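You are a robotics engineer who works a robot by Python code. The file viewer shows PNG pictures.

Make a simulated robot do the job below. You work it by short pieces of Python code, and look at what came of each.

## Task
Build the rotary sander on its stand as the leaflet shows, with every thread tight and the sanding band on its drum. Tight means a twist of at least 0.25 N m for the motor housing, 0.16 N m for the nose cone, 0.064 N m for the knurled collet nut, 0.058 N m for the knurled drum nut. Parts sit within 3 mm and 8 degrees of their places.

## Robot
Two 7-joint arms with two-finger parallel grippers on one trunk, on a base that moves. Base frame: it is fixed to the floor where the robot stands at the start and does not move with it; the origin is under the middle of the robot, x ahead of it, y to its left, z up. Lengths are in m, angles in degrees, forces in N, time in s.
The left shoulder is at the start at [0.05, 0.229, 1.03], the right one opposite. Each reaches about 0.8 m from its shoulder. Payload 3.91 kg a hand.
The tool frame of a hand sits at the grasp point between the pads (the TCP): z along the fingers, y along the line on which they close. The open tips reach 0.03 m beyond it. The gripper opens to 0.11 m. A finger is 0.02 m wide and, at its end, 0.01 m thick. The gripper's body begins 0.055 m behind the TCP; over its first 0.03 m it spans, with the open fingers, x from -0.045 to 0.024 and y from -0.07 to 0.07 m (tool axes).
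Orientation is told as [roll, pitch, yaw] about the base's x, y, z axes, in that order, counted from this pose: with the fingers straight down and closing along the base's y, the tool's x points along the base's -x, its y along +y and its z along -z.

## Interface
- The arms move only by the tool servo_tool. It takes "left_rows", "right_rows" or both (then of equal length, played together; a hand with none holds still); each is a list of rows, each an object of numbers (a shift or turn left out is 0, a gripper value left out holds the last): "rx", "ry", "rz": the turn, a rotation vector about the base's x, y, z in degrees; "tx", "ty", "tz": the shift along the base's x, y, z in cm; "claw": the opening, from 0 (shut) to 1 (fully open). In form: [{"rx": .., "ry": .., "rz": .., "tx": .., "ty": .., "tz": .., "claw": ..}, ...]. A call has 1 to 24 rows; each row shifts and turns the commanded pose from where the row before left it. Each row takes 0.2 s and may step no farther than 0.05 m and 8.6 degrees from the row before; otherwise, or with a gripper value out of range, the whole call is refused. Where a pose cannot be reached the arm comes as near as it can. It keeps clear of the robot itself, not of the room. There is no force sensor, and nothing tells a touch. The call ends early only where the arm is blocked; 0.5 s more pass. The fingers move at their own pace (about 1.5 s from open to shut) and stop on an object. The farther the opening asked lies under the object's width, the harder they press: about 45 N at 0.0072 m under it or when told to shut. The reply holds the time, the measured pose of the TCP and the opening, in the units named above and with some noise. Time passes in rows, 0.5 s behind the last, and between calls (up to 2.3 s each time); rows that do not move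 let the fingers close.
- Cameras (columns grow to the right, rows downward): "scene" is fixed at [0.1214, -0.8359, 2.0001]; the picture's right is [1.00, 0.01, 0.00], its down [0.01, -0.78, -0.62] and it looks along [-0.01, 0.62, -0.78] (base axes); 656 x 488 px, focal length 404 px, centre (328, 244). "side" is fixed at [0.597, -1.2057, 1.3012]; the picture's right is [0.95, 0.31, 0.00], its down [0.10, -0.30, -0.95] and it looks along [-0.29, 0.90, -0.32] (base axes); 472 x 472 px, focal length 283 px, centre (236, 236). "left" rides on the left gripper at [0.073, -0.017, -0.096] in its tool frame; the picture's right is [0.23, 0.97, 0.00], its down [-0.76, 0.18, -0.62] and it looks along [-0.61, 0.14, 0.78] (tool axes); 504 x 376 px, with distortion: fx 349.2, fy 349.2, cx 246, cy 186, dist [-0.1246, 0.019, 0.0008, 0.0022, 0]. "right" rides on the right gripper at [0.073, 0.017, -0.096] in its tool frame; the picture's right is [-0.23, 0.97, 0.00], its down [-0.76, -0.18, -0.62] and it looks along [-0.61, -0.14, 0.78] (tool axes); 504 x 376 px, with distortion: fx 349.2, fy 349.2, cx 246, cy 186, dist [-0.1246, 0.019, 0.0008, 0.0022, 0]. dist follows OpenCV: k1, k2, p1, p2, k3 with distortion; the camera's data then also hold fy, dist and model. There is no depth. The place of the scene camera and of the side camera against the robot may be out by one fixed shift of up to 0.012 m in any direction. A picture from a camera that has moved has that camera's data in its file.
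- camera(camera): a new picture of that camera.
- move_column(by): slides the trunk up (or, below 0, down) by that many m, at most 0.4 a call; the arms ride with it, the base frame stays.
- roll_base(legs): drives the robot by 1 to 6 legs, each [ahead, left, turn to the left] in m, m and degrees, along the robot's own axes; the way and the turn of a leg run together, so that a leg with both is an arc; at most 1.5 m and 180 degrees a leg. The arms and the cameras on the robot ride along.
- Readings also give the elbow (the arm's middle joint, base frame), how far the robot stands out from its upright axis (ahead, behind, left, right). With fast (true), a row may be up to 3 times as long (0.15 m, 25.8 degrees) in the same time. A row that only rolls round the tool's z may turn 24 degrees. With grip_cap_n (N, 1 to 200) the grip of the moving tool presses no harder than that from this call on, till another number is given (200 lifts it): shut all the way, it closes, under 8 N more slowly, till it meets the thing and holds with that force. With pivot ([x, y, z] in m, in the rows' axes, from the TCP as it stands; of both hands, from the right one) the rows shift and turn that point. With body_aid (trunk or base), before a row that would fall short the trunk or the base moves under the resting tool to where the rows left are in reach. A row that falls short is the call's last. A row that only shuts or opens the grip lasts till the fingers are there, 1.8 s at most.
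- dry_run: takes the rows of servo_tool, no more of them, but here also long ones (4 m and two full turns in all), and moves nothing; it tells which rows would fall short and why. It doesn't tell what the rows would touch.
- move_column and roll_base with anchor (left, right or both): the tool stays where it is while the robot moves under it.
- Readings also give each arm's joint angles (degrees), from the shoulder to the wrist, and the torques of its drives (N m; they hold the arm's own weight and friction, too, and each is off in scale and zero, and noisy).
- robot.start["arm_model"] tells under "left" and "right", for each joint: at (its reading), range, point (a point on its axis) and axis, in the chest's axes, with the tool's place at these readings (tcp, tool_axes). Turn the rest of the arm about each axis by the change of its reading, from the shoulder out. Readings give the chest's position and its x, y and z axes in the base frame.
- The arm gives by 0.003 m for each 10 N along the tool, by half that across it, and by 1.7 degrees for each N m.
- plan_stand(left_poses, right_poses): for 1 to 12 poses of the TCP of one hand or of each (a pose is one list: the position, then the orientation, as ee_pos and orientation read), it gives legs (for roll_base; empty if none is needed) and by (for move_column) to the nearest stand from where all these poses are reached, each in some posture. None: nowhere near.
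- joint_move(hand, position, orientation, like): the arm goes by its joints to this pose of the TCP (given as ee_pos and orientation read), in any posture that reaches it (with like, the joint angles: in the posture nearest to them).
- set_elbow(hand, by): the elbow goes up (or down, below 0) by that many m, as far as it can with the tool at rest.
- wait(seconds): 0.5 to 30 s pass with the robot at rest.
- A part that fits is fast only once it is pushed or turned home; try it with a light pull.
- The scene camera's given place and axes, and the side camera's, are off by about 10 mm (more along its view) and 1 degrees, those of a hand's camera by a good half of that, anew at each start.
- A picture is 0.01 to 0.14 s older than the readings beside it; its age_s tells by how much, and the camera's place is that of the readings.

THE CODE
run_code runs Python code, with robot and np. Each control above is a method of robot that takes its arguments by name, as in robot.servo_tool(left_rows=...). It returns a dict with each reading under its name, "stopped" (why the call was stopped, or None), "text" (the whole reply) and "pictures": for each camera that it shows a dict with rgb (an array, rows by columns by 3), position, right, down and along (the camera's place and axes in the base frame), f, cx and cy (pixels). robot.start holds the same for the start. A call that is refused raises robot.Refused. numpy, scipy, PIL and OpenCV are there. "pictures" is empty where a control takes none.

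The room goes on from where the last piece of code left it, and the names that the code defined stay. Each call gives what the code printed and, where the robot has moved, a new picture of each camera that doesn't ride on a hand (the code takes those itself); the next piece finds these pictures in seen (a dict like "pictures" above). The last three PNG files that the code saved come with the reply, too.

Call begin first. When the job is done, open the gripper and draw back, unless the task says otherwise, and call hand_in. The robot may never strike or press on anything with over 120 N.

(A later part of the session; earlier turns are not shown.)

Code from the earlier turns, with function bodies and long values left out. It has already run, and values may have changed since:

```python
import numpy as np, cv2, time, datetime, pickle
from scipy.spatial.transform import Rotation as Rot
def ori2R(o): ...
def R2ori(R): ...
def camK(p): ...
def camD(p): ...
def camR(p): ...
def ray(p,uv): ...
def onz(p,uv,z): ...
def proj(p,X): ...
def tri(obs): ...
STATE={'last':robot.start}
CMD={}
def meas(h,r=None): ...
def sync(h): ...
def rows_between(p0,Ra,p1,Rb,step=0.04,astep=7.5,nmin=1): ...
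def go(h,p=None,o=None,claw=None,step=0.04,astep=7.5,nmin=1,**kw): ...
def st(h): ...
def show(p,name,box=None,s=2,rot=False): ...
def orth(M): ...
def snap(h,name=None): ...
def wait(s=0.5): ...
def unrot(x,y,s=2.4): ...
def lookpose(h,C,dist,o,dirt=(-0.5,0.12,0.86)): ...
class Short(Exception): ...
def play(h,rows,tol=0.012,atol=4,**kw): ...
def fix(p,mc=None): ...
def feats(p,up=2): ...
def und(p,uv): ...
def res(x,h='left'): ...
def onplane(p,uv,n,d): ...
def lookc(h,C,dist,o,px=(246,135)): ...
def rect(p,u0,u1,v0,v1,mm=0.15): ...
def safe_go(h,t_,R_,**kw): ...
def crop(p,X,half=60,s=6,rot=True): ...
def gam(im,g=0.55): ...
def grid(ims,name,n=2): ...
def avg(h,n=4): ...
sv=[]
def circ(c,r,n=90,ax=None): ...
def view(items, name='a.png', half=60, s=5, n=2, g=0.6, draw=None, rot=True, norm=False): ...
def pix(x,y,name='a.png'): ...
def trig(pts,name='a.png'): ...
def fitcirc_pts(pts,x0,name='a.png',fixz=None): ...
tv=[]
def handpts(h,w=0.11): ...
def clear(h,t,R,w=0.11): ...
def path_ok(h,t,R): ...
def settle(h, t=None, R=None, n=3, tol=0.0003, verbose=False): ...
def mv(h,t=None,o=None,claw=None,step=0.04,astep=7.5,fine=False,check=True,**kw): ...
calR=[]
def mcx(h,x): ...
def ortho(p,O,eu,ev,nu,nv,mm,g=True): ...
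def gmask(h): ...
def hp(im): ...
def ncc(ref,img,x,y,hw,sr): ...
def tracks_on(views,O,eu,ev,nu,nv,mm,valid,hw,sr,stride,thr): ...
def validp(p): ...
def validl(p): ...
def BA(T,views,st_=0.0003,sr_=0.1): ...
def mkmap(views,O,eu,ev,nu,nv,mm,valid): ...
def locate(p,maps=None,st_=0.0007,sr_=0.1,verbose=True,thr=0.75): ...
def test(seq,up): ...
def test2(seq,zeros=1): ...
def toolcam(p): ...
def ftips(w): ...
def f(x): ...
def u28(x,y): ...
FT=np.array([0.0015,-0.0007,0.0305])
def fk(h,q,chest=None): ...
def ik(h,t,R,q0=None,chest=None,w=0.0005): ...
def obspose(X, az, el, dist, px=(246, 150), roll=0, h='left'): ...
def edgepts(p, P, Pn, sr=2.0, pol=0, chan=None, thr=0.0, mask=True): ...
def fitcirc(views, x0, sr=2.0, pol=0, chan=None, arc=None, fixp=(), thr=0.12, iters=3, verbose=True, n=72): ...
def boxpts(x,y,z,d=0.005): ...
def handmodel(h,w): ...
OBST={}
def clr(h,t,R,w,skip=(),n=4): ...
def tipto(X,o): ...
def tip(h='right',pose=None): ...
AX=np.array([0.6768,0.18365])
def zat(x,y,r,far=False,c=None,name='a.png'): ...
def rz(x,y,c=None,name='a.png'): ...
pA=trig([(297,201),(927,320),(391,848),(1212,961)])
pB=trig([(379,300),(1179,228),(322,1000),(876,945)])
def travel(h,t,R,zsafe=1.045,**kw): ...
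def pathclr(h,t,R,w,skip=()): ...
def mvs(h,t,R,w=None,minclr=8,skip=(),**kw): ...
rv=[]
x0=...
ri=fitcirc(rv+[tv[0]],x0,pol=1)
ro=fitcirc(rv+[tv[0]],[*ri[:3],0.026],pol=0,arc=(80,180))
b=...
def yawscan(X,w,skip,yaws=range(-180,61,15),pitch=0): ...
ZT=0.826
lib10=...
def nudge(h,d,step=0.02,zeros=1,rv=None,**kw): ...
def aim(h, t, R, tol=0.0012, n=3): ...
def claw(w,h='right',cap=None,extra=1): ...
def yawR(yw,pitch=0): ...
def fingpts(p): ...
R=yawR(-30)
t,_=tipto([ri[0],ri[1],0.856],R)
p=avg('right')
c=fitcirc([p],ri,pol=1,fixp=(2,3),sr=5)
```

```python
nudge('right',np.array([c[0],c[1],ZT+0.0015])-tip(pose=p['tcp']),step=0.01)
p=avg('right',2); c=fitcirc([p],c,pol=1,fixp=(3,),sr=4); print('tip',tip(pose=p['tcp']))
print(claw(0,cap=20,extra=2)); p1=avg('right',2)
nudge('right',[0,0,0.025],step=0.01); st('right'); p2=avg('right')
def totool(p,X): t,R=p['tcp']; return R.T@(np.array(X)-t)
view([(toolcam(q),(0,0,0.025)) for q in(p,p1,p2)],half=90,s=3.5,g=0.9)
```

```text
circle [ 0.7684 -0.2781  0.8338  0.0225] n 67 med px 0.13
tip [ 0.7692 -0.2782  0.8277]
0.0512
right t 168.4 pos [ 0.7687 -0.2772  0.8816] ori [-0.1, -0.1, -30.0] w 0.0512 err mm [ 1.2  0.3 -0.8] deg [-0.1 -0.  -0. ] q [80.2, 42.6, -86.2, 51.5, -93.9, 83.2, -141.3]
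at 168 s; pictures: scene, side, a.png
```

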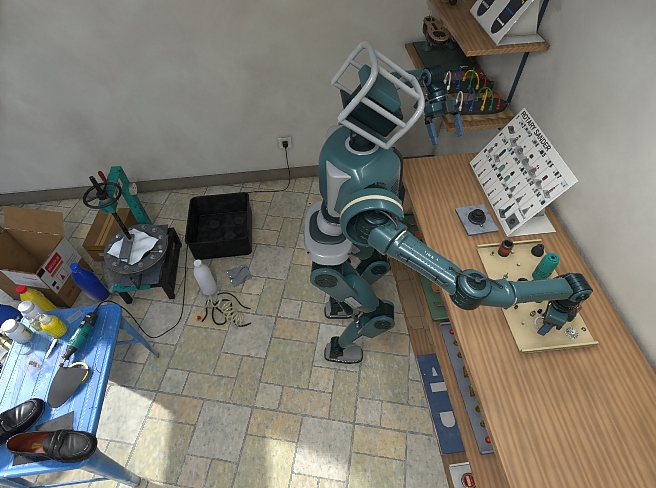

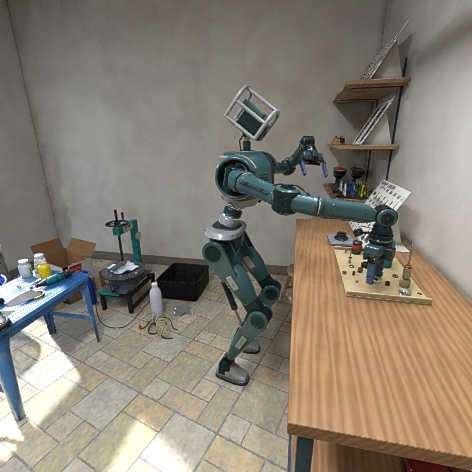

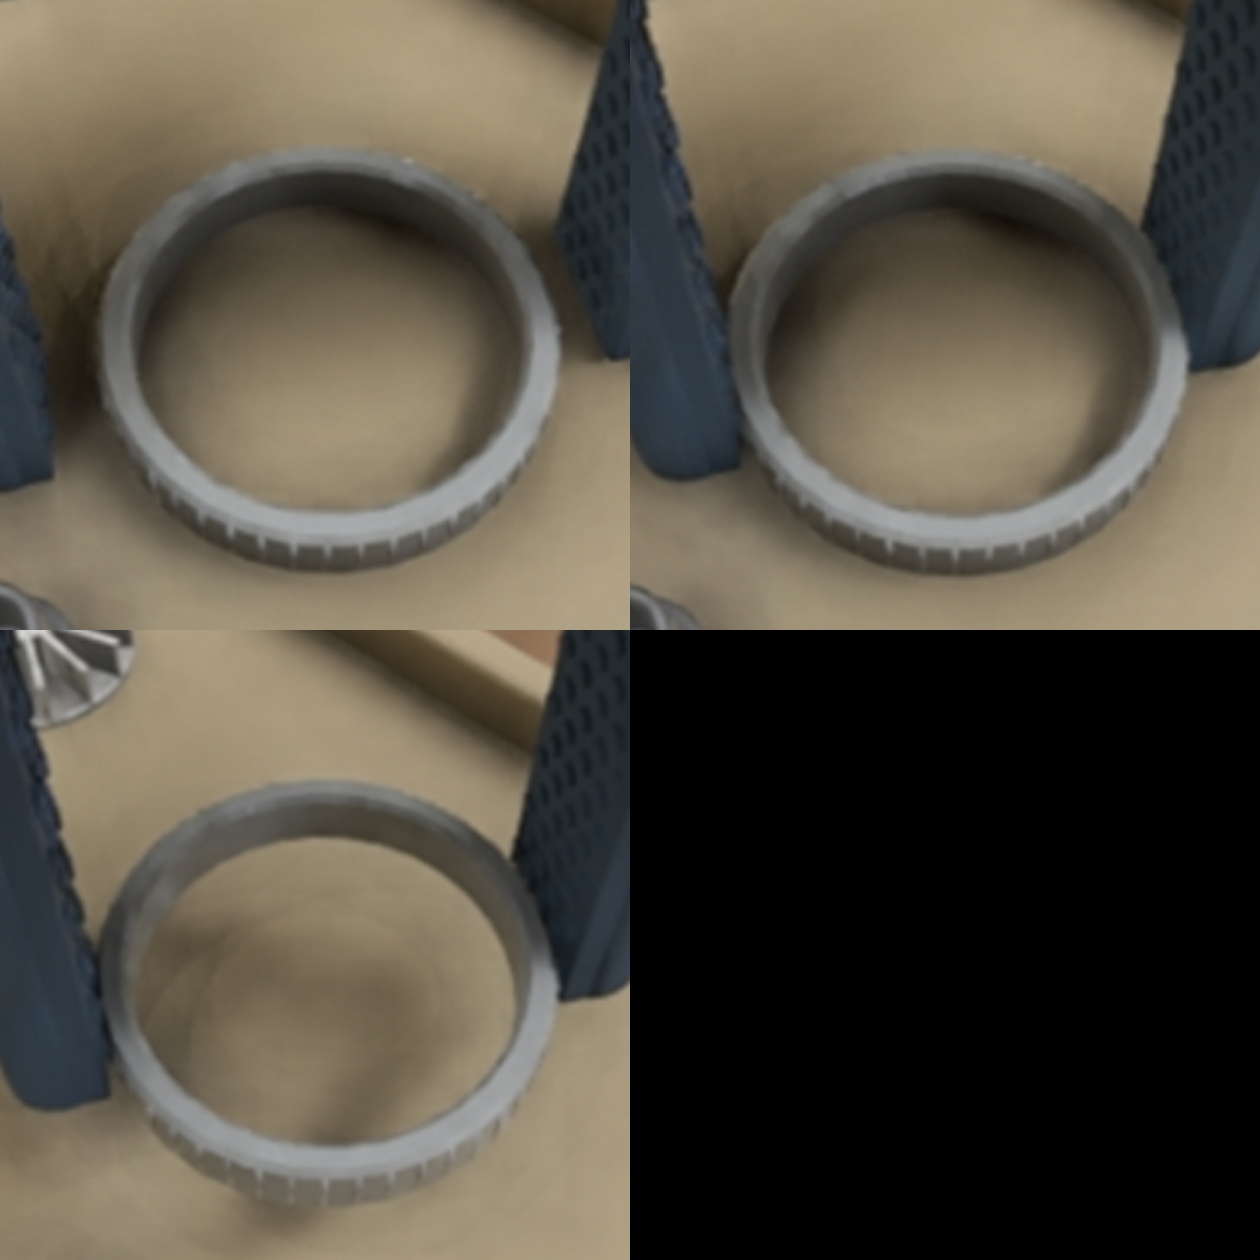

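```python
del OBST['ring']
R=yawR(25); t,_=tipto([*AX,0.89],R)
travel('right',t,R); aim('right',t,R); st('right')
def handgap():
    A=meas('left');B=meas('right')
    return handgap2(A,B)
def handgap2(A,B,wl=None,wr=None):
    from scipy.spatial import cKDTree
    a=np.vstack(list(handmodel('left',wl or STATE['last']['left_gripper_width']).values()))@A[1].T+A[0]
    b=np.vstack(list(handmodel('right',wr or STATE['last']['right_gripper_width']).values()))@B[1].T+B[0]
    return round(cKDTree(a).query(b[::3])[0].min()*1000,1)
for az in (125,130,135):
  for dist in (0.22,0.25):
    t_,R_=obspose([*AX,0.865],az,15,dist,px=(246,165)); q,e=ik('left',t_,R_)
    print(az,dist,t_,q.round(0),round(e,2),fk('left',q)[2][3],clear('left',t_,R_),handgap2((t_,R_),meas('right')),handgap2((t_,R_),tipto([*AX,0.85],R)))
```

```text
right t 175.8 pos [0.6786 0.1858 0.9197] ori [0.0, 0.0, 25.0] w 0.0512 err mm [0. 0. 0.] deg [0. 0. 0.] q [85.1, -1.1, -90.0, 65.8, -94.5, 88.1, -138.1]
125 0.22 [0.6284 0.2679 0.9004] [ 116.   47. -145.  118.  -94.   10. -170.] 1.78 [0.4377 0.5717 1.2282] (0.073, 0.863) 40.2 40.9
125 0.25 [0.6118 0.2916 0.9082] [ 118.   55. -145.  123.  -98.   14. -170.] 2.27 [0.4085 0.5979 1.2203] (0.089, 0.871) 69.2 63.3
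130 0.22 [0.6212 0.2633 0.9004] [ 116.   48. -145.  119.  -91.   10. -170.] 0.28 [0.4354 0.5737 1.2284] (0.08, 0.863) 38.8 39.6
130 0.25 [0.6026 0.2855 0.9082] [ 118.   56. -145.  124.  -95.   14. -170.] 0.65 [0.4041 0.6012 1.2194] (0.098, 0.871) 67.7 64.7
135 0.22 [0.6145 0.2582 0.9004] [  54.   60.  -69.  122. -111.   48. -170.] 0.0 [0.375  0.6115 1.0533] (0.087, 0.863) 37.9 38.6
135 0.25 [0.594  0.2787 0.9082] [  61.   68.  -78.  126. -108.   43. -170.] 0.0 [0.3552 0.6303 1.0848] (0.106, 0.871) 66.7 65.2
at 176 s; pictures: scene, side
```

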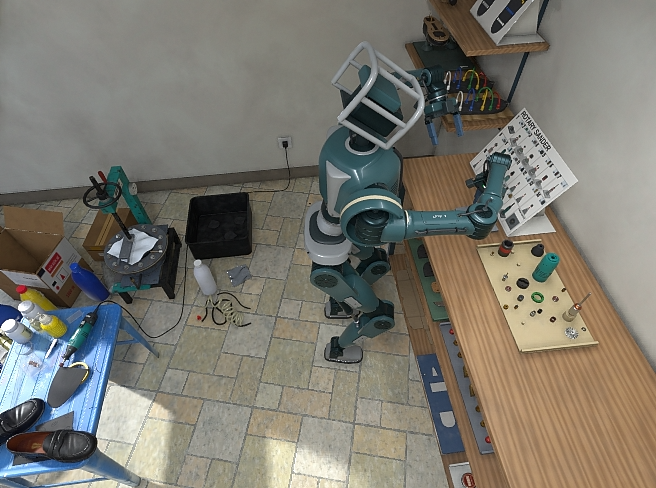

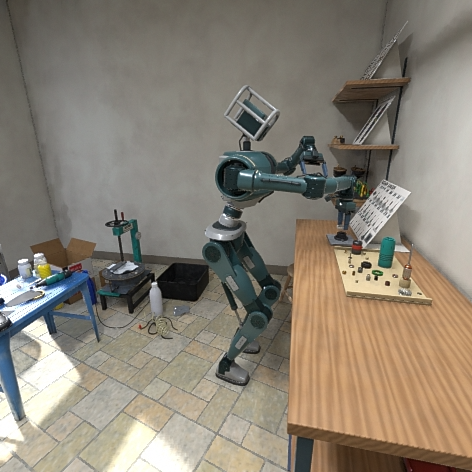

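```python
t_,R_=obspose([*AX,0.865],137,15,0.30,px=(246,165)); mv('left',t_+[0,0,0.05],R_); st('left'); print(STATE['last']['left_elbow'])
t_,R_=obspose([*AX,0.865],137,15,0.225,px=(246,165)); mv('left',t_,R_); st('left'); print(STATE['last']['left_elbow'],handgap())
pl=avg('left'); pr=avg('right'); locate(pl); locate(pr)
STAND=[circ([*AX,0.8633],0.022,40),circ([*AX,0.8675],0.0117,30),np.array([pA,pB])]
view([(pl,[*AX,0.875]),(pr,[*AX,0.875])],half=80,s=4.5,g=0.7,draw=STAND)
```

```text
left t 177.6 pos [0.5517 0.3102 0.972 ] ori [-8.8, -41.0, -43.3] w 0.1101 err mm [-3.7  1.5  0.9] deg [ 0.  -0.1 -0.2] q [24.6, 73.0, -27.8, 137.8, -100.5, 58.2, -172.5]
[0.2918, 0.6458, 1.0691]
left t 178.8 pos [0.6073 0.2584 0.9042] ori [-8.8, -41.0, -43.4] w 0.1101 err mm [-1.1 -0.9  2.5] deg [ 0.  -0.1 -0.3] q [31.5, 53.0, -42.7, 124.3, -116.8, 61.3, -172.9]
[0.3493, 0.5904, 0.9895] 41.4
 loc [110, 35] corr mm [ 1.71 -0.9   0.08] deg [0.05 0.   0.06] med px 0.13 -> [0.6085 0.2571 0.9038]
 loc [38, 9] corr mm [-1.23 -0.9  -0.42] deg [ 0.01 -0.13 -0.02] med px 0.28 -> [0.6784 0.187  0.9202]
at 179 s; pictures: scene, side, a.png
```

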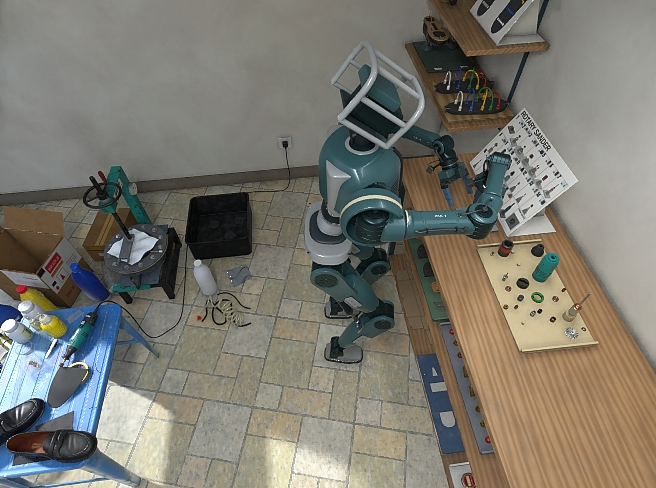

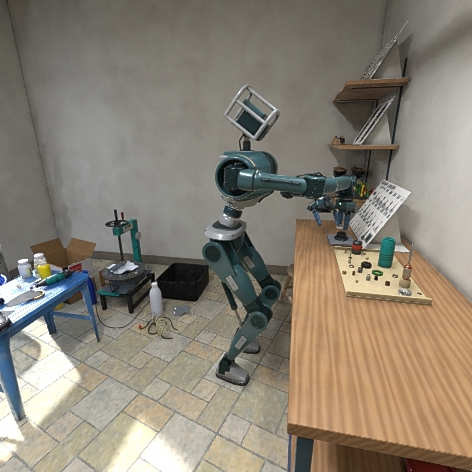

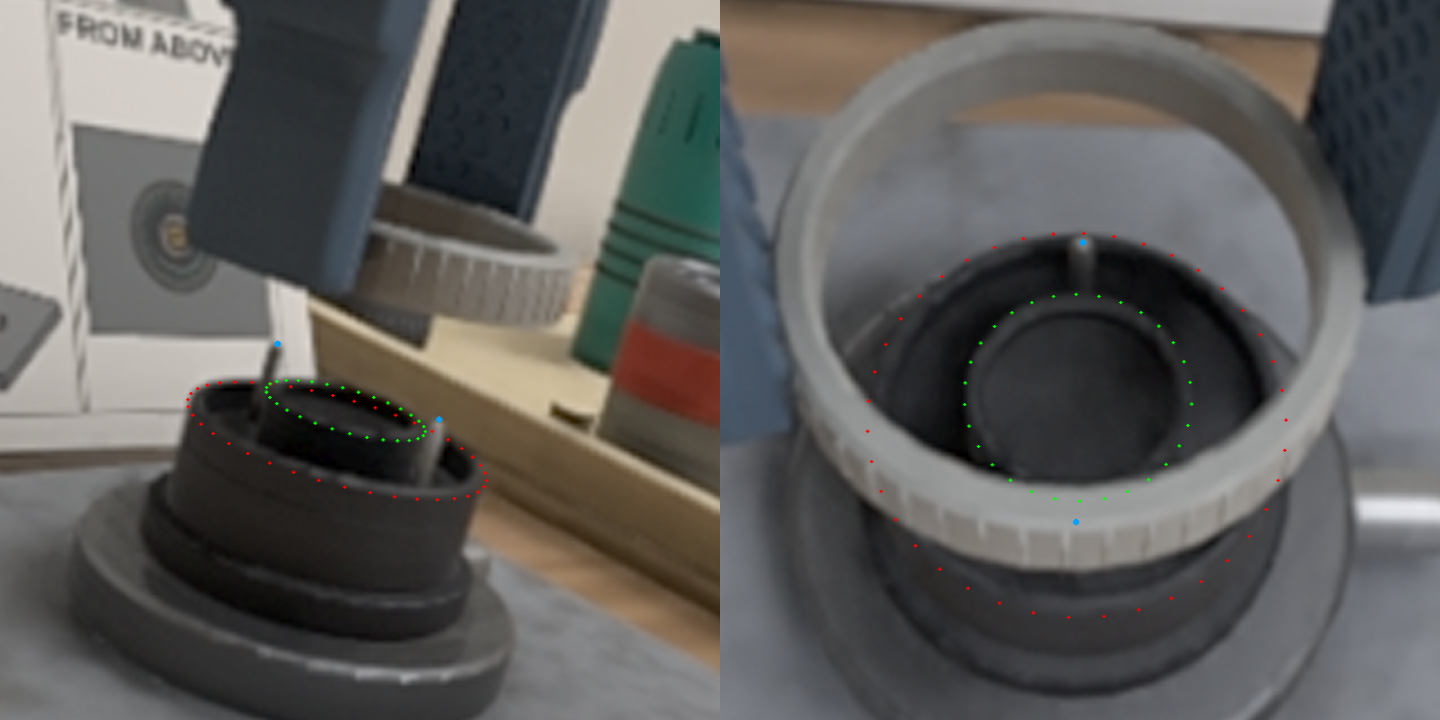

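```python
tp=tip(pose=pr['tcp']); print('tip',tp)
c=fitcirc([pr],[tp[0],tp[1],tp[2]+0.006,0.0225],pol=0,fixp=(3,),sr=4)
q2=dict(p2); q2['tcp']=pr['tcp']
c2_=fitcirc([q2],c,pol=1,fixp=(3,),sr=3)
print(totool(pr,c[:3]),totool(pr,c2_[:3]))
view([(pl,c[:3]),(pr,c[:3])],half=70,s=5,g=0.7,draw=[circ(c2_[:3],0.0225,40),circ(c2_[:3],0.026,40),circ(c2_[:3]-[0,0,0.007],0.026,40),fingpts(pr)])
```

```text
tip [0.6775 0.1858 0.8897]
circle [0.6771 0.1854 0.8955 0.0225] n 62 med px 0.13
circle [0.676  0.1848 0.8972 0.0225] n 45 med px 0.14
[ 0.002  -0.0009  0.0247] [ 0.0033 -0.001   0.023 ]
at 179 s; pictures: a.png
```

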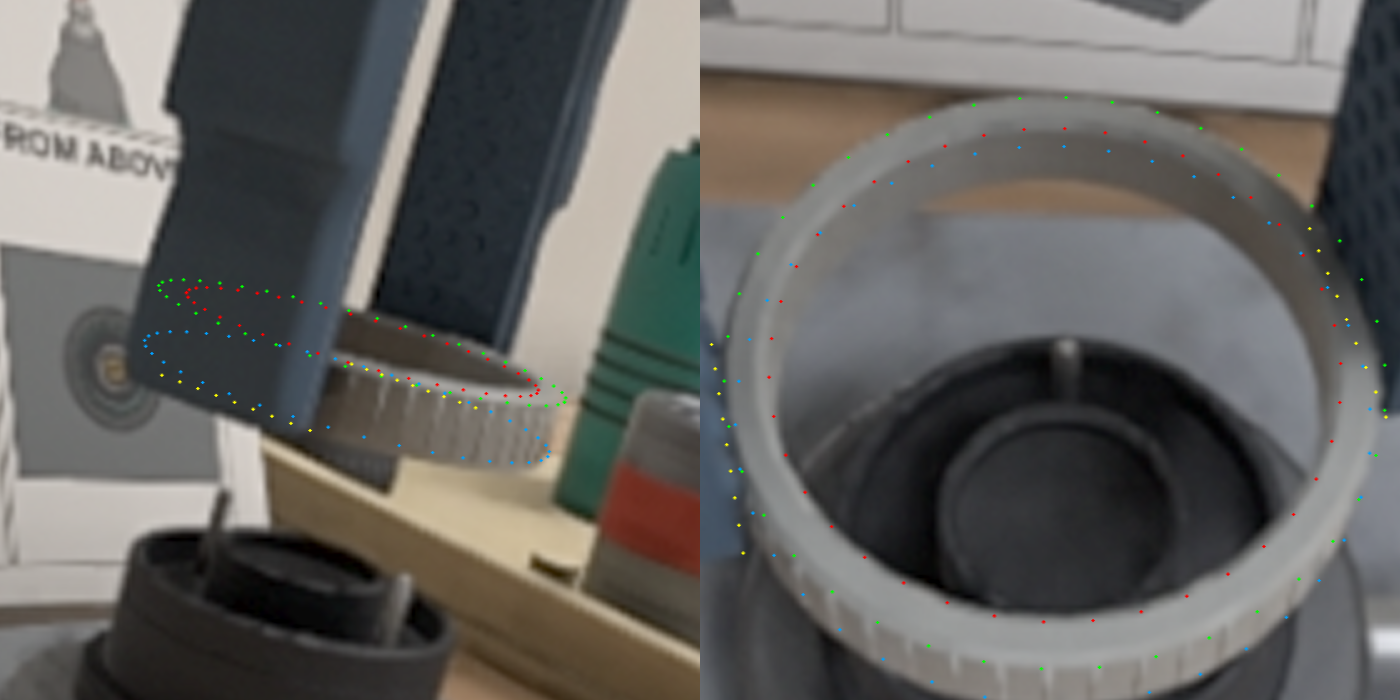

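```python
lib11=r'''
def see(n=2,verbose=False):
    p=avg('right',n); 
    if locate(p,verbose=verbose) is None: raise Short()
    return p
def held(p,H): return p['tcp'][0]+p['tcp'][1]@H
def servo(H,X,tol=0.0003,ztol=0.0012,n=10,measure=None,R=None):
    X=np.array(X,float); sg=1
    for i in range(n):
        p=see(); cur=held(p,H) if measure is None else measure(p); e=X-cur
        rv=None
        if R is not None:
            rv=Rot.from_matrix(R@p['tcp'][1].T).as_rotvec(degrees=True)
            if np.linalg.norm(rv)<0.3: rv=None
        print('  err mm',(e*1000).round(2),'' if rv is None else rv.round(2))
        if np.linalg.norm(e[:2])<tol and abs(e[2])<ztol and rv is None: return p
        if i==n-1: break
        d=e.copy()
        if np.linalg.norm(d[:2])<0.001: d[:2]*=0.7
        if np.linalg.norm(d)<0.0013: d[2]=0.0012*(1 if e[2]>0 else -1)
        nudge('right',d,step=0.01,rv=rv)
    print('  not within tol'); return p
def descend(H,zgoal,step=0.0015,lag=0.0022,xy=None,gain=0.0,maxn=40):
    p=see(); z0=held(p,H)[2]; c0=CMD['right'][0][2]
    for i in range(maxn):
        cur=held(p,H); zc=z0+CMD['right'][0][2]-c0
        print('  at',((cur[:2]-(AX if xy is None else xy))*1000).round(2),'z',cur[2].round(5),'lag mm',round((cur[2]-zc)*1000,2),'w',p['w'])
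        if cur[2]<=zgoal+0.0002: print('  reached'); break
        if cur[2]-zc>lag: print('  blocked'); break
        e=((AX if xy is None else xy)-cur[:2])*gain
        nudge('right',[e[0],e[1],-step]); p=see()
    return p
'''
open('lib11.py','w').write(lib11); exec(lib11)
H=np.array([0.0026,-0.00095,0.0238+0.007])
p=servo(H,[*AX,0.8675],R=R)
pl=avg('left'); locate(pl); pr=avg('right'); locate(pr); b=held(pr,H)
view([(pl,b),(pr,b)],half=70,s=5,g=0.7,draw=[circ(b,0.0225,40),circ(b,0.026,40),circ([*AX,0.8633],0.022,40)])
```

```text
err mm [  0.17  -1.45 -21.89] [-0.17  0.26 -0.01]
  err mm [ 0.47 -1.06  1.45] 
  err mm [ 0.28 -0.95  0.74] 
  err mm [-0.89  0.01 -1.09] 
  err mm [-0.88  1.06 -0.7 ] 
  err mm [0.18 0.21 0.29] 
 loc [100, 33] corr mm [ 1.38 -1.13  0.2 ] deg [0.09 0.   0.07] med px 0.15 -> [0.6082 0.2572 0.9039]
 loc [27, 1] corr mm [-0.27  0.26  0.83] deg [-0.02 -0.03  0.02] med px 0.34 -> [0.6784 0.1854 0.8981]
at 182 s; pictures: scene, side, a.png
```

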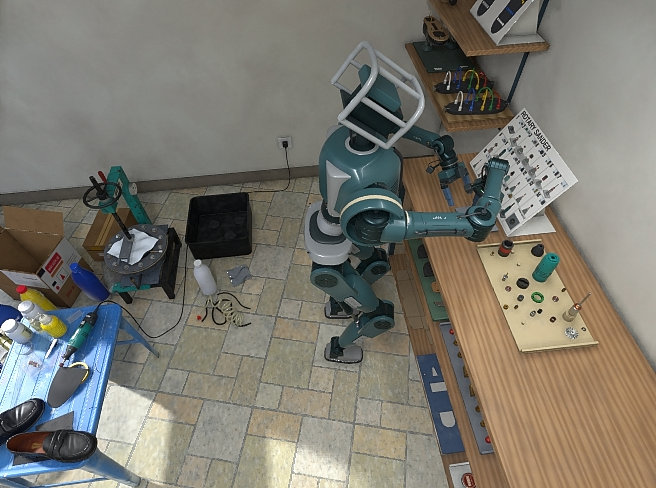

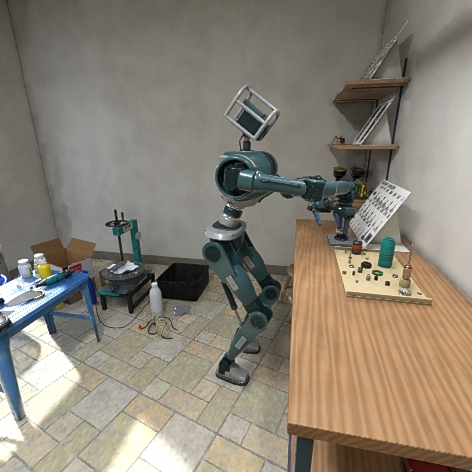

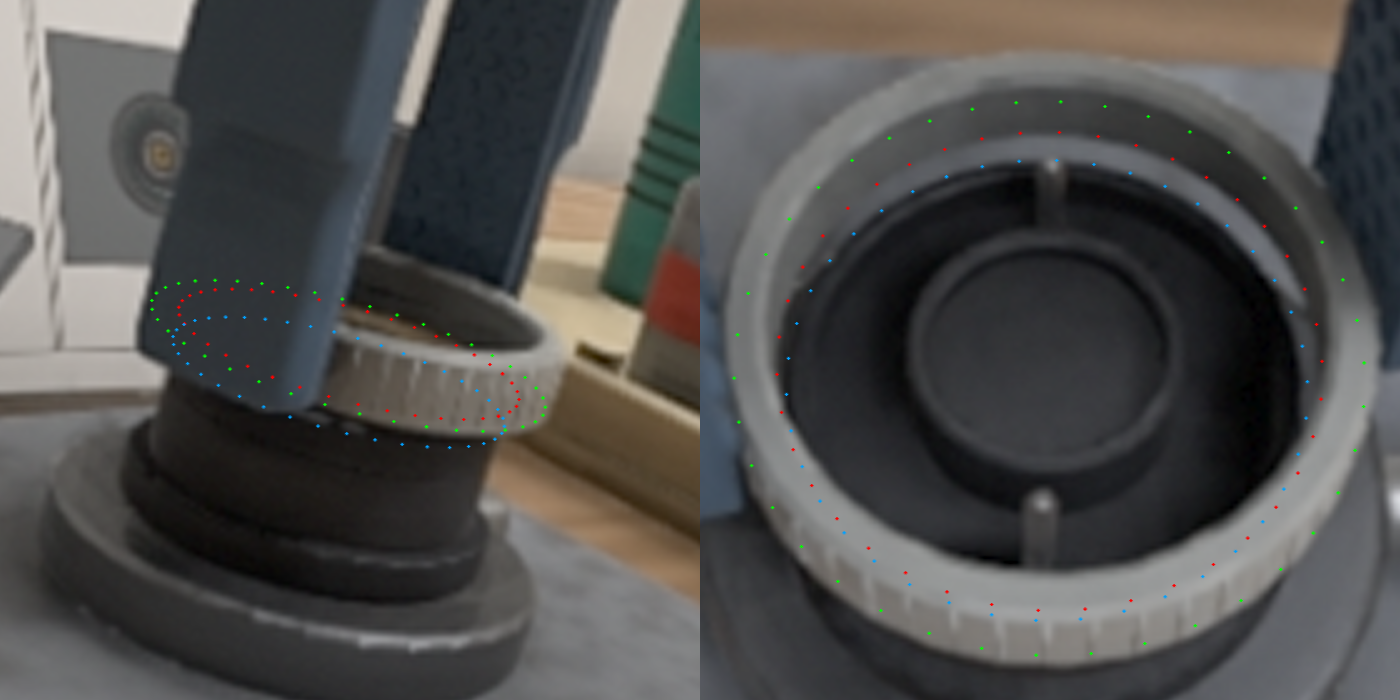

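```python
H=np.array([0.0026,-0.00095,0.0238+0.0077])
p=descend(H,0.8485,gain=0.3)
pl=avg('left'); locate(pl); pr=avg('right'); locate(pr); b=held(pr,H)
view([(pl,b),(pr,b)],half=70,s=5,g=0.7,draw=[circ([*AX,0.850],0.0242,40)])
```

```text
at [-0.14 -0.22] z 0.86647 lag mm 0.0 w 0.0512
  at [-0.44  0.05] z 0.86554 lag mm 0.57 w 0.0512
  at [-0.28 -0.02] z 0.86407 lag mm 0.6 w 0.0512
  at [-0.15  0.01] z 0.86287 lag mm 0.9 w 0.0512
  at [ 0.23 -0.11] z 0.86082 lag mm 0.35 w 0.0512
  at [-0.12  0.01] z 0.85941 lag mm 0.44 w 0.0512
  at [-0.02 -0.32] z 0.85852 lag mm 1.05 w 0.0512
  at [ 0.38 -0.56] z 0.85673 lag mm 0.76 w 0.0512
  at [ 0.82 -0.27] z 0.85456 lag mm 0.09 w 0.0512
  at [ 0.54 -0.08] z 0.85275 lag mm -0.22 w 0.0512
  at [ 0.82 -0.38] z 0.85261 lag mm 1.14 w 0.0512
  at [ 0.25 -0.47] z 0.85016 lag mm 0.19 w 0.0512
  at [ 0.18 -0.35] z 0.85022 lag mm 1.75 w 0.0512
  at [ 0.25 -0.59] z 0.84846 lag mm 1.49 w 0.0512
  reached
 loc [101, 36] corr mm [ 1.49 -1.23 -0.05] deg [ 0.07 -0.01  0.1 ] med px 0.15 -> [0.6082 0.2572 0.9038]
 loc [27, 0] corr mm [ 0.1  -0.13 -0.17] deg [-0.06  0.01  0.28] med px 0.24 -> [0.679 0.185 0.88 ]
at 189 s; pictures: scene, side, a.png
```

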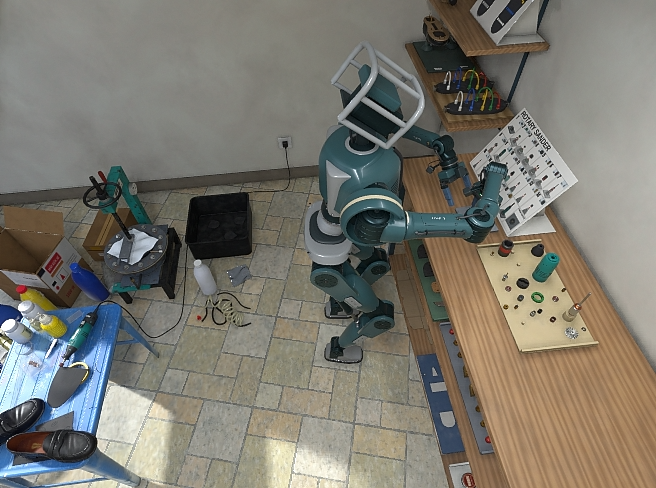

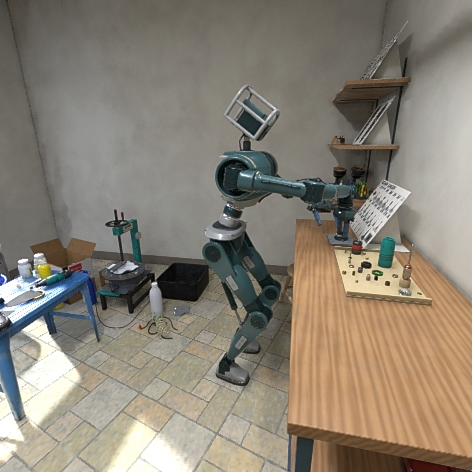

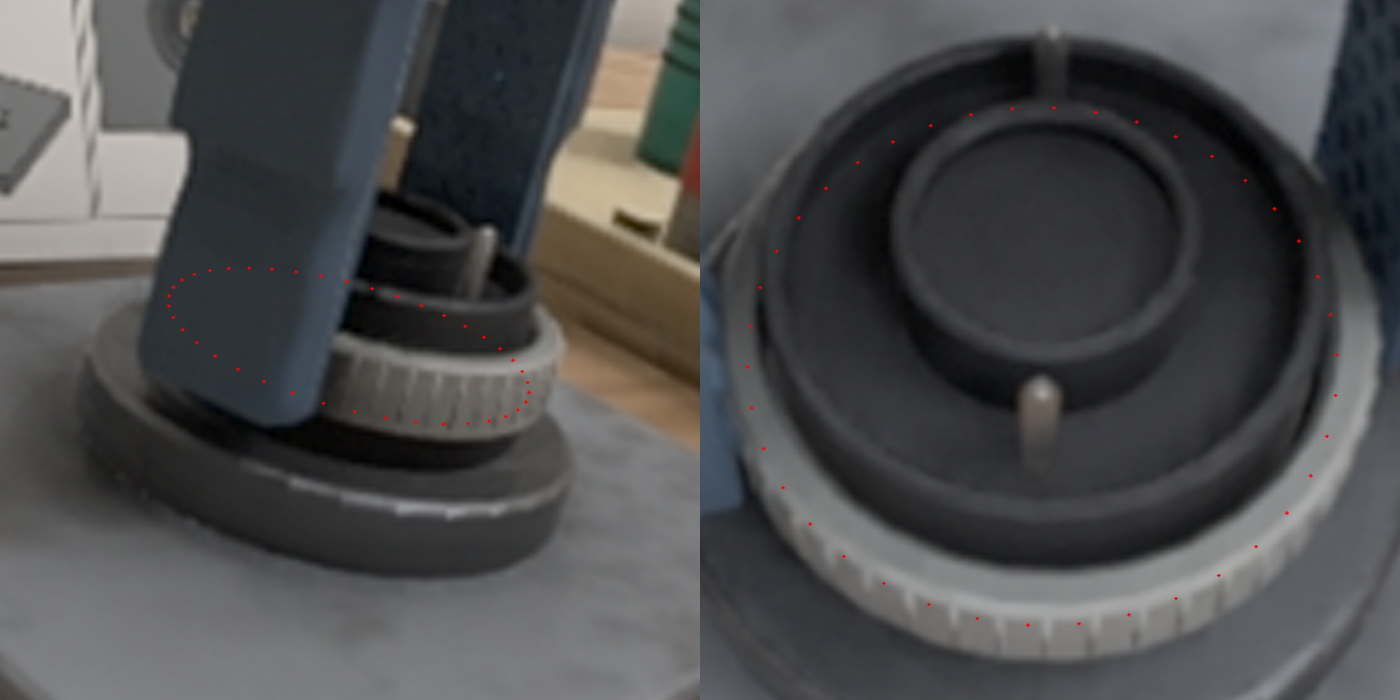

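```python
lib12=r'''
def jac(h,q):
    p0,R0_,_=fk(h,q); J=np.zeros((6,7))
    for i in range(7):
        q2=np.array(q,float); q2[i]+=0.01; p1,R1,_=fk(h,q2)
        J[:3,i]=(p1-p0)/np.radians(0.01); J[3:,i]=Rot.from_matrix(R1@R0_.T).as_rotvec()/np.radians(0.01)
    return J
def tq(n=3,h='right'):
    T=[STATE['last'][h+'_joint torques']]
    for i in range(n-1): T.append(wait(0.5)[h+'_joint torques'])
    return np.mean(T,0)
def force(d,h='right'):
    # force that the hand exerts, at the finger tips
    J=jac(h,STATE['last'][h+'_joint angles']); R=meas(h)[1]; r=R@FT
    Jv=J[:3]+np.cross(J[3:].T,r).T; w=1/np.array([0.4,0.4,0.3,0.3,0.05,0.05])
    return np.linalg.lstsq(Jv.T[:6]*w[:,None],np.array(d)[:6]*w,rcond=None)[0]
'''
open('lib12.py','w').write(lib12); exec(lib12)
for i in range(4): print(wait(0.5)['right_joint torques'])
for i in range(3):
    nudge('right',[0,0,-0.0013]); p=see(); print(held(p,H),meas('right')[0],tq(3))
claw(0.064); print(tq(3)); p=see(); print(held(p,H))
nudge('right',[0,0,0.035],step=0.01); print(tq(3))
pl=avg('left'); locate(pl); pr=avg('right'); locate(pr)
view([(pl,[*AX,0.857]),(pr,[*AX,0.857])],half=70,s=5,g=0.7,draw=[circ([*AX,0.849],0.026,40),circ([*AX,0.857],0.026,40)])
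```

```text
[10.25, 0.35, 6.13, 0.85, -0.02, 0.58, 0.08]
[10.27, 0.35, 6.42, 0.74, -0.05, 0.66, 0.09]
[10.47, 0.34, 6.34, 0.71, -0.04, 0.63, 0.06]
[10.43, 0.11, 6.5, 0.54, -0.08, 0.68, 0.1]
[0.677  0.1831 0.8484] [0.6786 0.1854 0.8791] [ 9.5333 -0.4367  6.1467  0.6233 -0.0267  0.2533  0.1   ]
[0.677  0.1831 0.8485] [0.6786 0.1854 0.8791] [ 8.3167 -0.69    4.84    0.39   -0.09    0.0567  0.0767]
[0.677  0.1832 0.8483] [0.6785 0.1856 0.8787] [ 8.0767 -0.8133  4.9667  0.5067 -0.03   -0.2767  0.0933]
[12.1    -0.45    8.6667  0.5833 -0.2267 -0.0333  0.09  ]
[0.676  0.1842 0.8433]
[12.0533 -0.4467  8.8833  0.3267 -0.2233 -0.0333  0.1   ]
 loc [108, 33] corr mm [ 1.37 -0.88  0.11] deg [0.05 0.01 0.05] med px 0.13 -> [0.6082 0.2573 0.9039]
 loc [43, 4] corr mm [ 0.42 -0.09 -0.62] deg [-0.07 -0.21  0.05] med px 0.3 -> [0.6766 0.1868 0.9105]
at 200 s; pictures: scene, side, a.png
```

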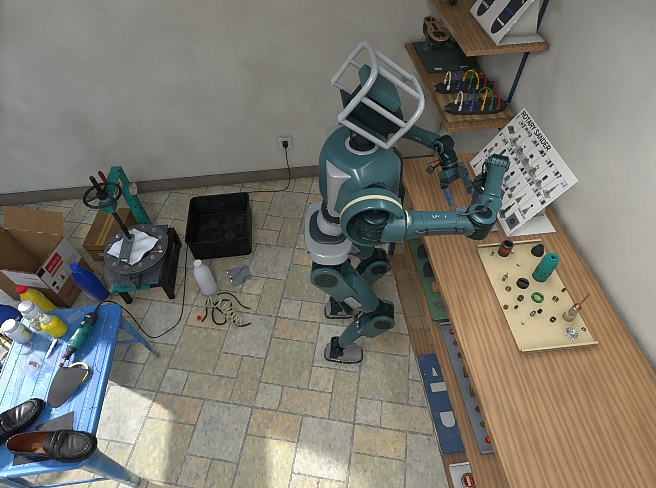

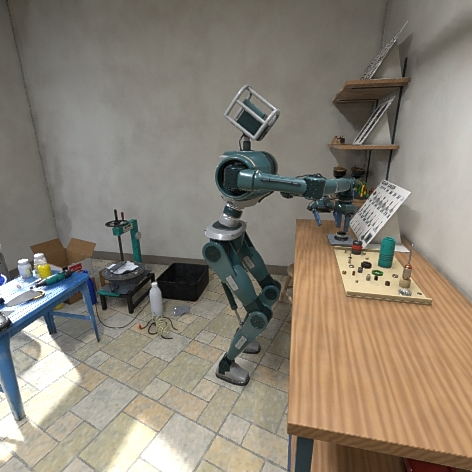

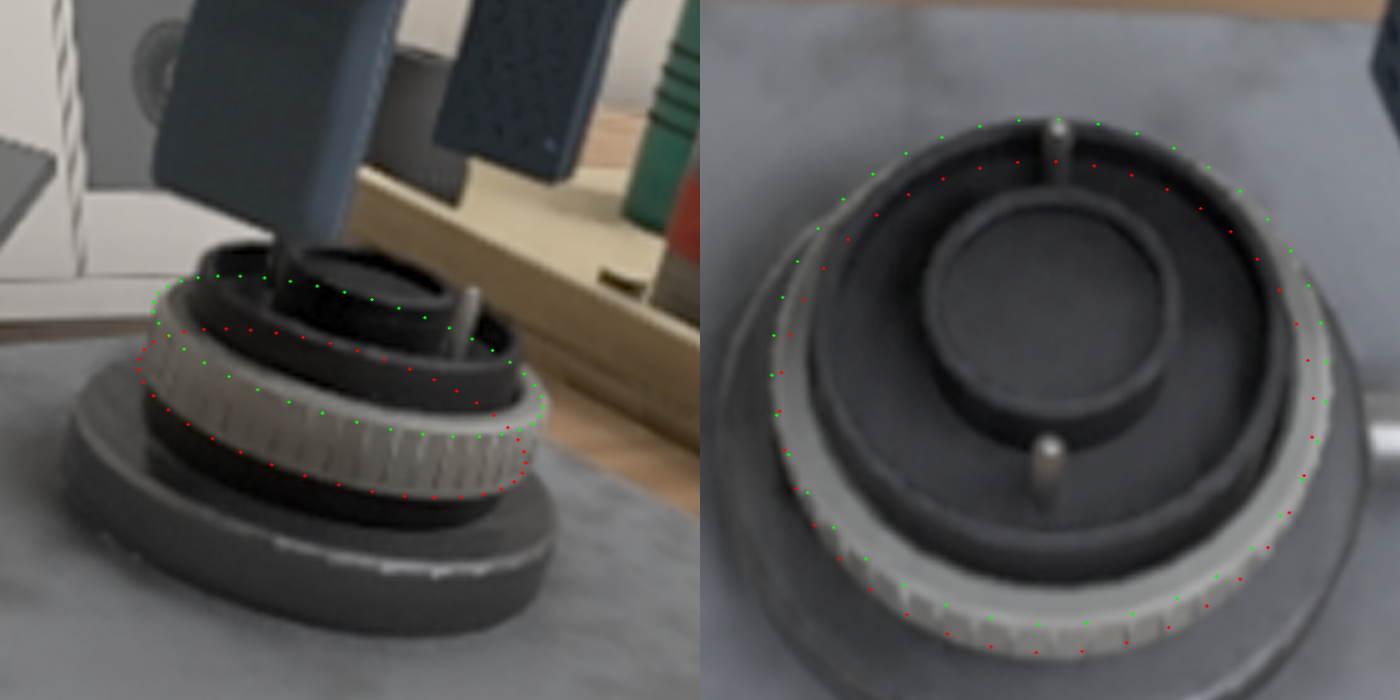

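```python
p=servo(FT,[*AX,0.8505],tol=0.0006,ztol=0.001)
T0=tq(3); print(claw(0,cap=6,extra=5)); 
for i in range(3):
    nudge('right',[0,0,0.0013]); p=see(); print(held(p,FT),force(tq(3)-T0).round(1))
pl=avg('left'); locate(pl)
view([(pl,[*AX,0.857])],half=60,s=5,g=0.7,draw=[circ([*AX,0.849],0.026,40),circ([*AX,0.857],0.026,40)])
```

```text
err mm [  1.18  -1.6  -29.38] 
  err mm [-1.8   0.91  0.26] 
  err mm [-0.21  0.   -0.  ] 
0.0517
[0.6766 0.1837 0.851 ] [-1.7 -0.4  0.8]
[0.6766 0.1838 0.8523] [-2.2 -0.6  1. ]
[0.6767 0.1837 0.8539] [-2.3 -0.7  1.1]
 loc [103, 36] corr mm [ 1.33 -1.14  0.09] deg [ 0.06 -0.    0.09] med px 0.17 -> [0.6084 0.2572 0.9037]
at 209 s; pictures: scene, side, a.png
```

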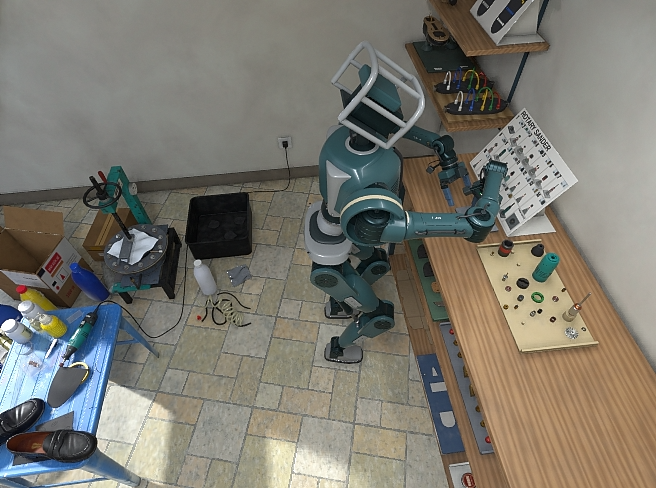

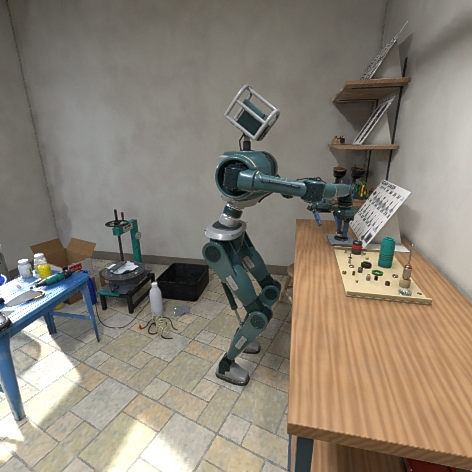

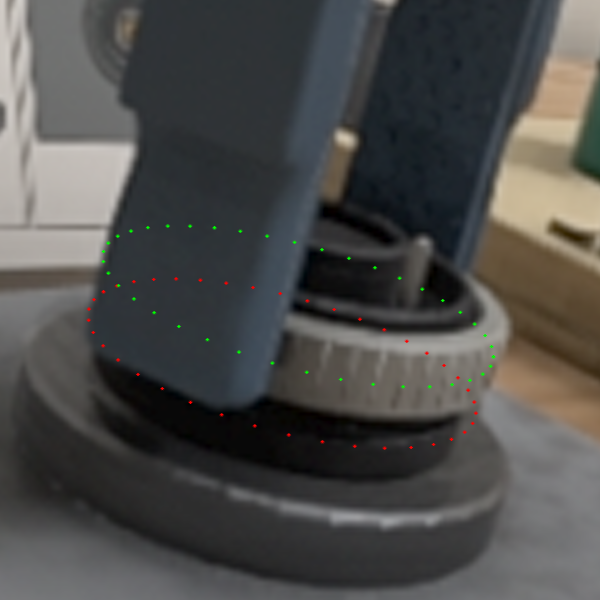

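```python
for i in range(4):
    nudge('right',[0,0,-0.0014]); p=see(); print(held(p,FT),force(tq(2)-T0).round(1))
claw(0.064,cap=20); nudge('right',[0,0,0.04],step=0.01)
pl=avg('left'); locate(pl)
view([(pl,[*AX,0.857])],'b.png',half=60,s=4,g=0.7,draw=[circ([*AX,0.849],0.026,40),circ([*AX,0.857],0.026,40)])
t_,R_=lookc('right',[0.797,-0.168,0.83],0.24,[0,0,-10],px=(246,130)); print(t_,clr('right',t_,R_,0.064))
travel('right',t_+[0,0,0.1],R_); mvs('right',t_,R_); gv=[avg('right')]
view([(gv[0],(0.79,-0.15,0.83))],half=110,s=5,g=0.8)
yawscan([0.797,-0.168,0.828],0.052,['green'])
```

```text
[0.6767 0.1837 0.8537] [-2.  -0.3 -1.2]
[0.6765 0.1838 0.8521] [-0.4  0.  -0.4]
[0.6766 0.1837 0.8502] [-1.9 -0.3 -0.9]
[0.6766 0.1837 0.8503] [-1.7 -0.  -4.3]
 loc [111, 32] corr mm [ 1.45 -0.95  0.09] deg [ 0.04 -0.01  0.06] med px 0.14 -> [0.6082 0.2573 0.9038]
[ 0.7551 -0.1528  0.9429] [(38.9, 'fing', 'housing'), (39.3, 'body', 'housing'), (55.3, 'fing', 'mandrel'), (68.4, 'fing', 'cnut')]
-180 [(-1.9, 'body', 'housing'), (6.7, 'fing', 'holder'), (7.6, 'fing', 'drum')] ik 0.0 [ 79.  30. -87.  48. -95.  81.  19.]
-165 [(3.8, 'fing', 'holder'), (6.4, 'body', 'housing'), (9.6, 'fing', 'drum')] ik 0.0 [ 79.  30. -87.  48. -95.  81.   4.]
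-150 [(5.3, 'fing', 'holder'), (17.9, 'fing', 'drum'), (20.5, 'body', 'housing')] ik 0.0 [ 79.  30. -87.  48. -95.  81. -12.]
-135 [(3.8, 'fing', 'holder'), (5.6, 'cam', 'housing'), (17.8, 'fing', 'bearA')] ik 0.0 [ 79.  30. -87.  48. -95.  81. -27.]
-120 [(-16.5, 'cam', 'housing'), (6.5, 'fing', 'holder'), (11.3, 'fing', 'bearA')] ik 0.0 [ 79.  30. -87.  48. -95.  81. -42.]
-105 [(-16.5, 'cam', 'housing'), (7.4, 'fing', 'cnut'), (10.9, 'fing', 'bearA')] ik 0.0 [ 79.  29. -87.  47. -95.  81. -57.]
-90 [(-16.5, 'cam', 'housing'), (8.4, 'fing', 'cnut'), (11.3, 'fing', 'bearA')] ik 0.0 [ 79.  29. -87.  47. -95.  81. -72.]
-75 [(-13.1, 'cam', 'housing'), (7.3, 'fing', 'cnut'), (10.5, 'fing', 'bearA')] ik 0.0 [ 79.  29. -87.  47. -95.  81. -87.]
-60 [(3.5, 'cam', 'housing'), (4.7, 'body', 'housing'), (10.0, 'fing', 'cnut')] ik 0.0 [  79.   29.  -87.   47.  -95.   81. -102.]
-45 [(-3.2, 'body', 'housing'), (12.9, 'fing', 'drum'), (19.2, 'fing', 'cnut')] ik 0.0 [  79.   29.  -87.   47.  -95.   81. -117.]
-30 [(1.0, 'body', 'housing'), (7.4, 'fing', 'drum'), (21.6, 'fing', 'chuck')] ik 0.0 [  79.   29.  -87.   47.  -95.   81. -132.]
-15 [(0.8, 'body', 'housing'), (8.7, 'fing', 'drum'), (14.3, 'fing', 'holder')] ik 0.0 [  79.   29.  -87.   47.  -95.   81. -147.]
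0 [(-4.4, 'body', 'housing'), (6.7, 'fing', 'holder'), (7.6, 'fing', 'drum')] ik 0.0 [  79.   29.  -87.   47.  -95.   81. -162.]
15 [(3.2, 'body', 'housing'), (3.8, 'fing', 'holder'), (9.6, 'fing', 'drum')] ik 1.3 [  83.   31.  -98.   54.  -90.   76. -170.]
30 [(1.5, 'body', 'housing'), (5.3, 'fing', 'holder'), (17.9, 'fing', 'drum')] ik 4.31 [  89.   34. -110.   66.  -90.   69. -170.]
45 [(3.8, 'fing', 'holder'), (9.4, 'body', 'housing'), (17.8, 'fing', 'bearA')] ik 7.16 [  99.   33. -127.   76.  -90.   57. -170.]
60 [(6.5, 'fing', 'holder'), (11.3, 'fing', 'bearA'), (14.1, 'fing', 'cnut')] ik 9.47 [ 108.   29. -145.   84.  -93.   41. -170.]
at 221 s; pictures: scene, side, b.png, a.png
```

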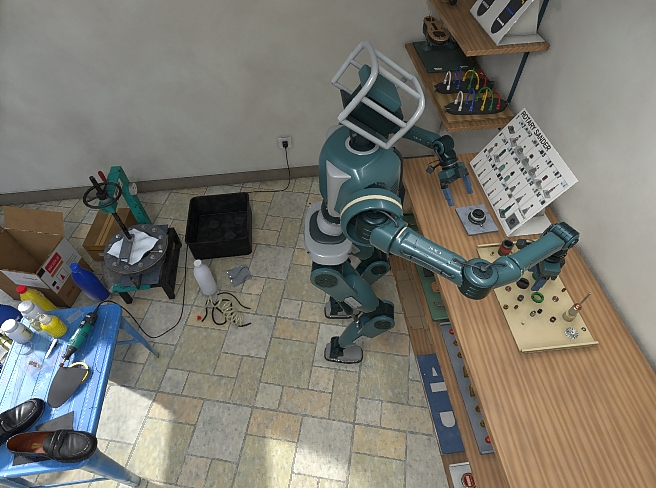

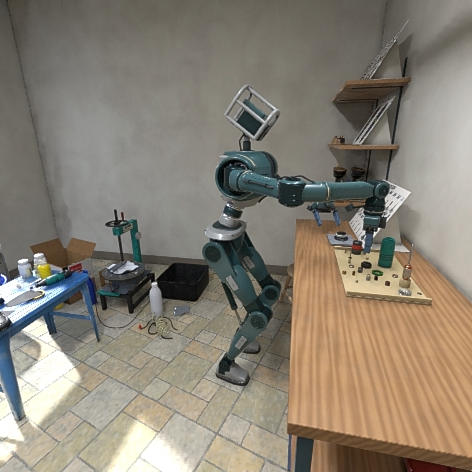

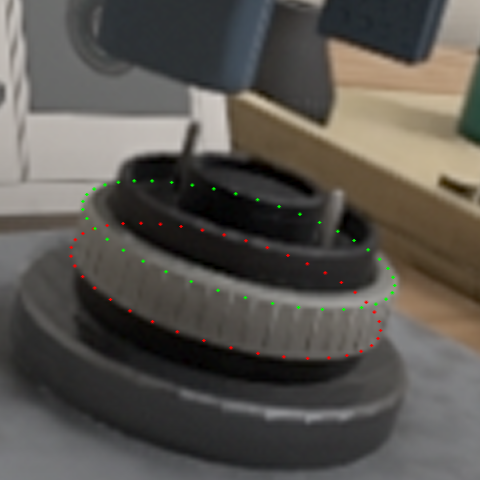

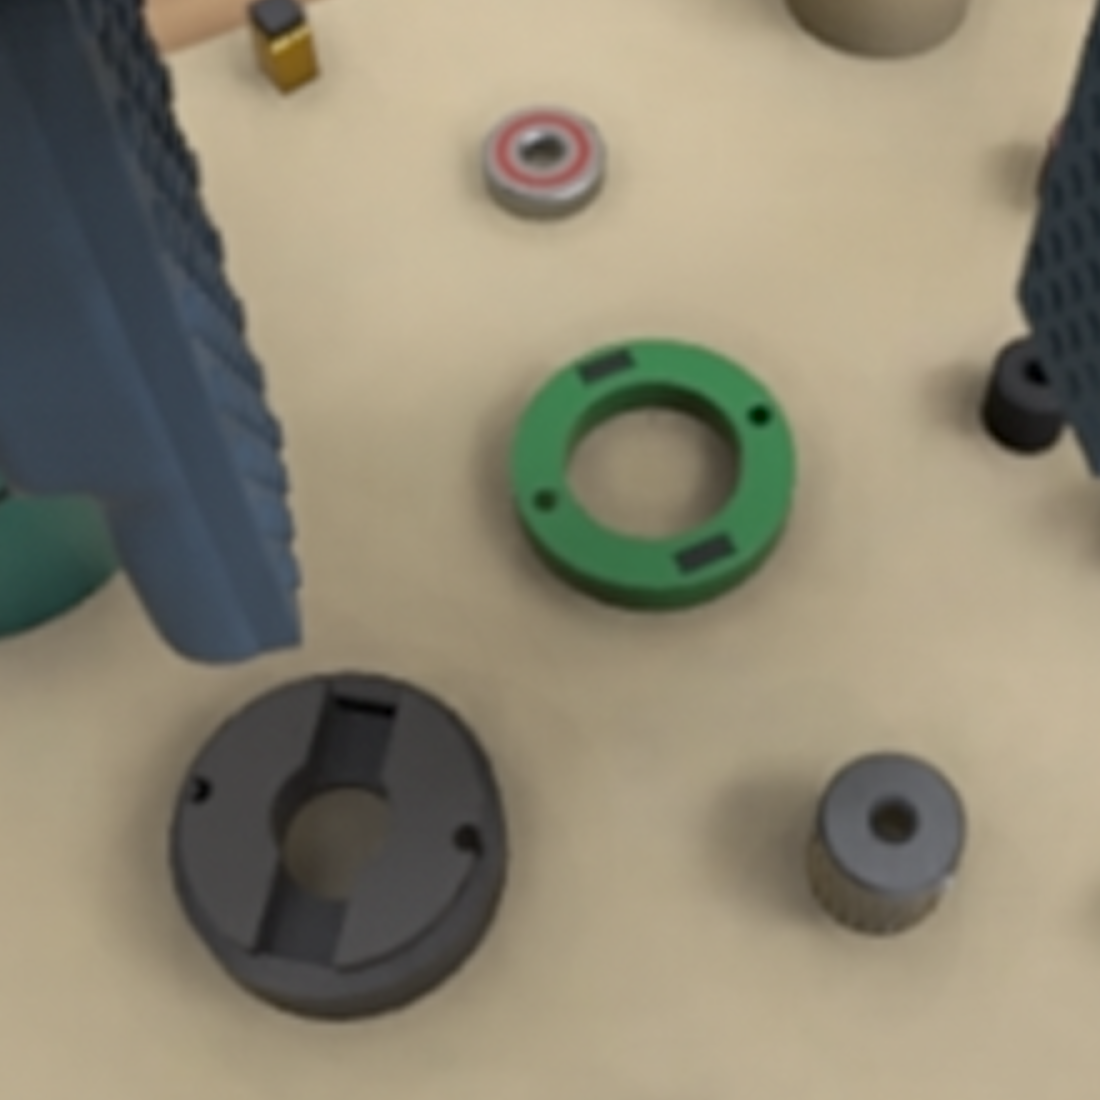

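```python
g0=fitcirc_pts([(511,465),(796,462),(654,338),(654,590)],[0.797,-0.168,0.833,0.02],fixz=0.833)
go_=fitcirc([gv[0]],[g0[0],g0[1],0.833,g0[3]],fixp=(2,),chan=lambda im:(im[...,1]-im[...,0])/8,pol=-1,arc=(80,180))
h1=onz(*pix(545,500),0.833); h2=onz(*pix(759,414),0.833); print(h1,h2,np.linalg.norm(h1-h2),np.degrees(np.arctan2(*(h1-h2)[1::-1])))
print('green bottom',zat(654,610,go_[3],False,go_),zat(654,406,0.012,True,go_))
k1=onz(*pix(200,789),0.839); k2=onz(*pix(467,838),0.839); print(k1,k2,np.linalg.norm(k1-k2),np.degrees(np.arctan2(*(k1-k2)[1::-1])))
view([(v,P_-[0,0,0.004]) for P_ in (pA,pB) for v in (sv[0],sv[2],calR[6],calR[8],pl)]+[(gv[0],x) for x in (h1,h2,k1,k2)],half=12,s=12,n=5,g=0.7,norm=True)
```

```text
[ 0.7958 -0.1674  0.833   0.0193] rms 0.12
circle [ 0.7959 -0.1674  0.833   0.019 ] n 40 med px 0.13
[ 0.7955 -0.1516  0.833 ] [ 0.7965 -0.1834  0.833 ] 0.031750416619247046 91.65672376121152
green bottom 0.82599 0.82667
[ 0.7722 -0.0997  0.839 ] [ 0.7549 -0.1266  0.839 ] 0.031933544552346704 57.28819656698017
at 221 s; pictures: a.png
```

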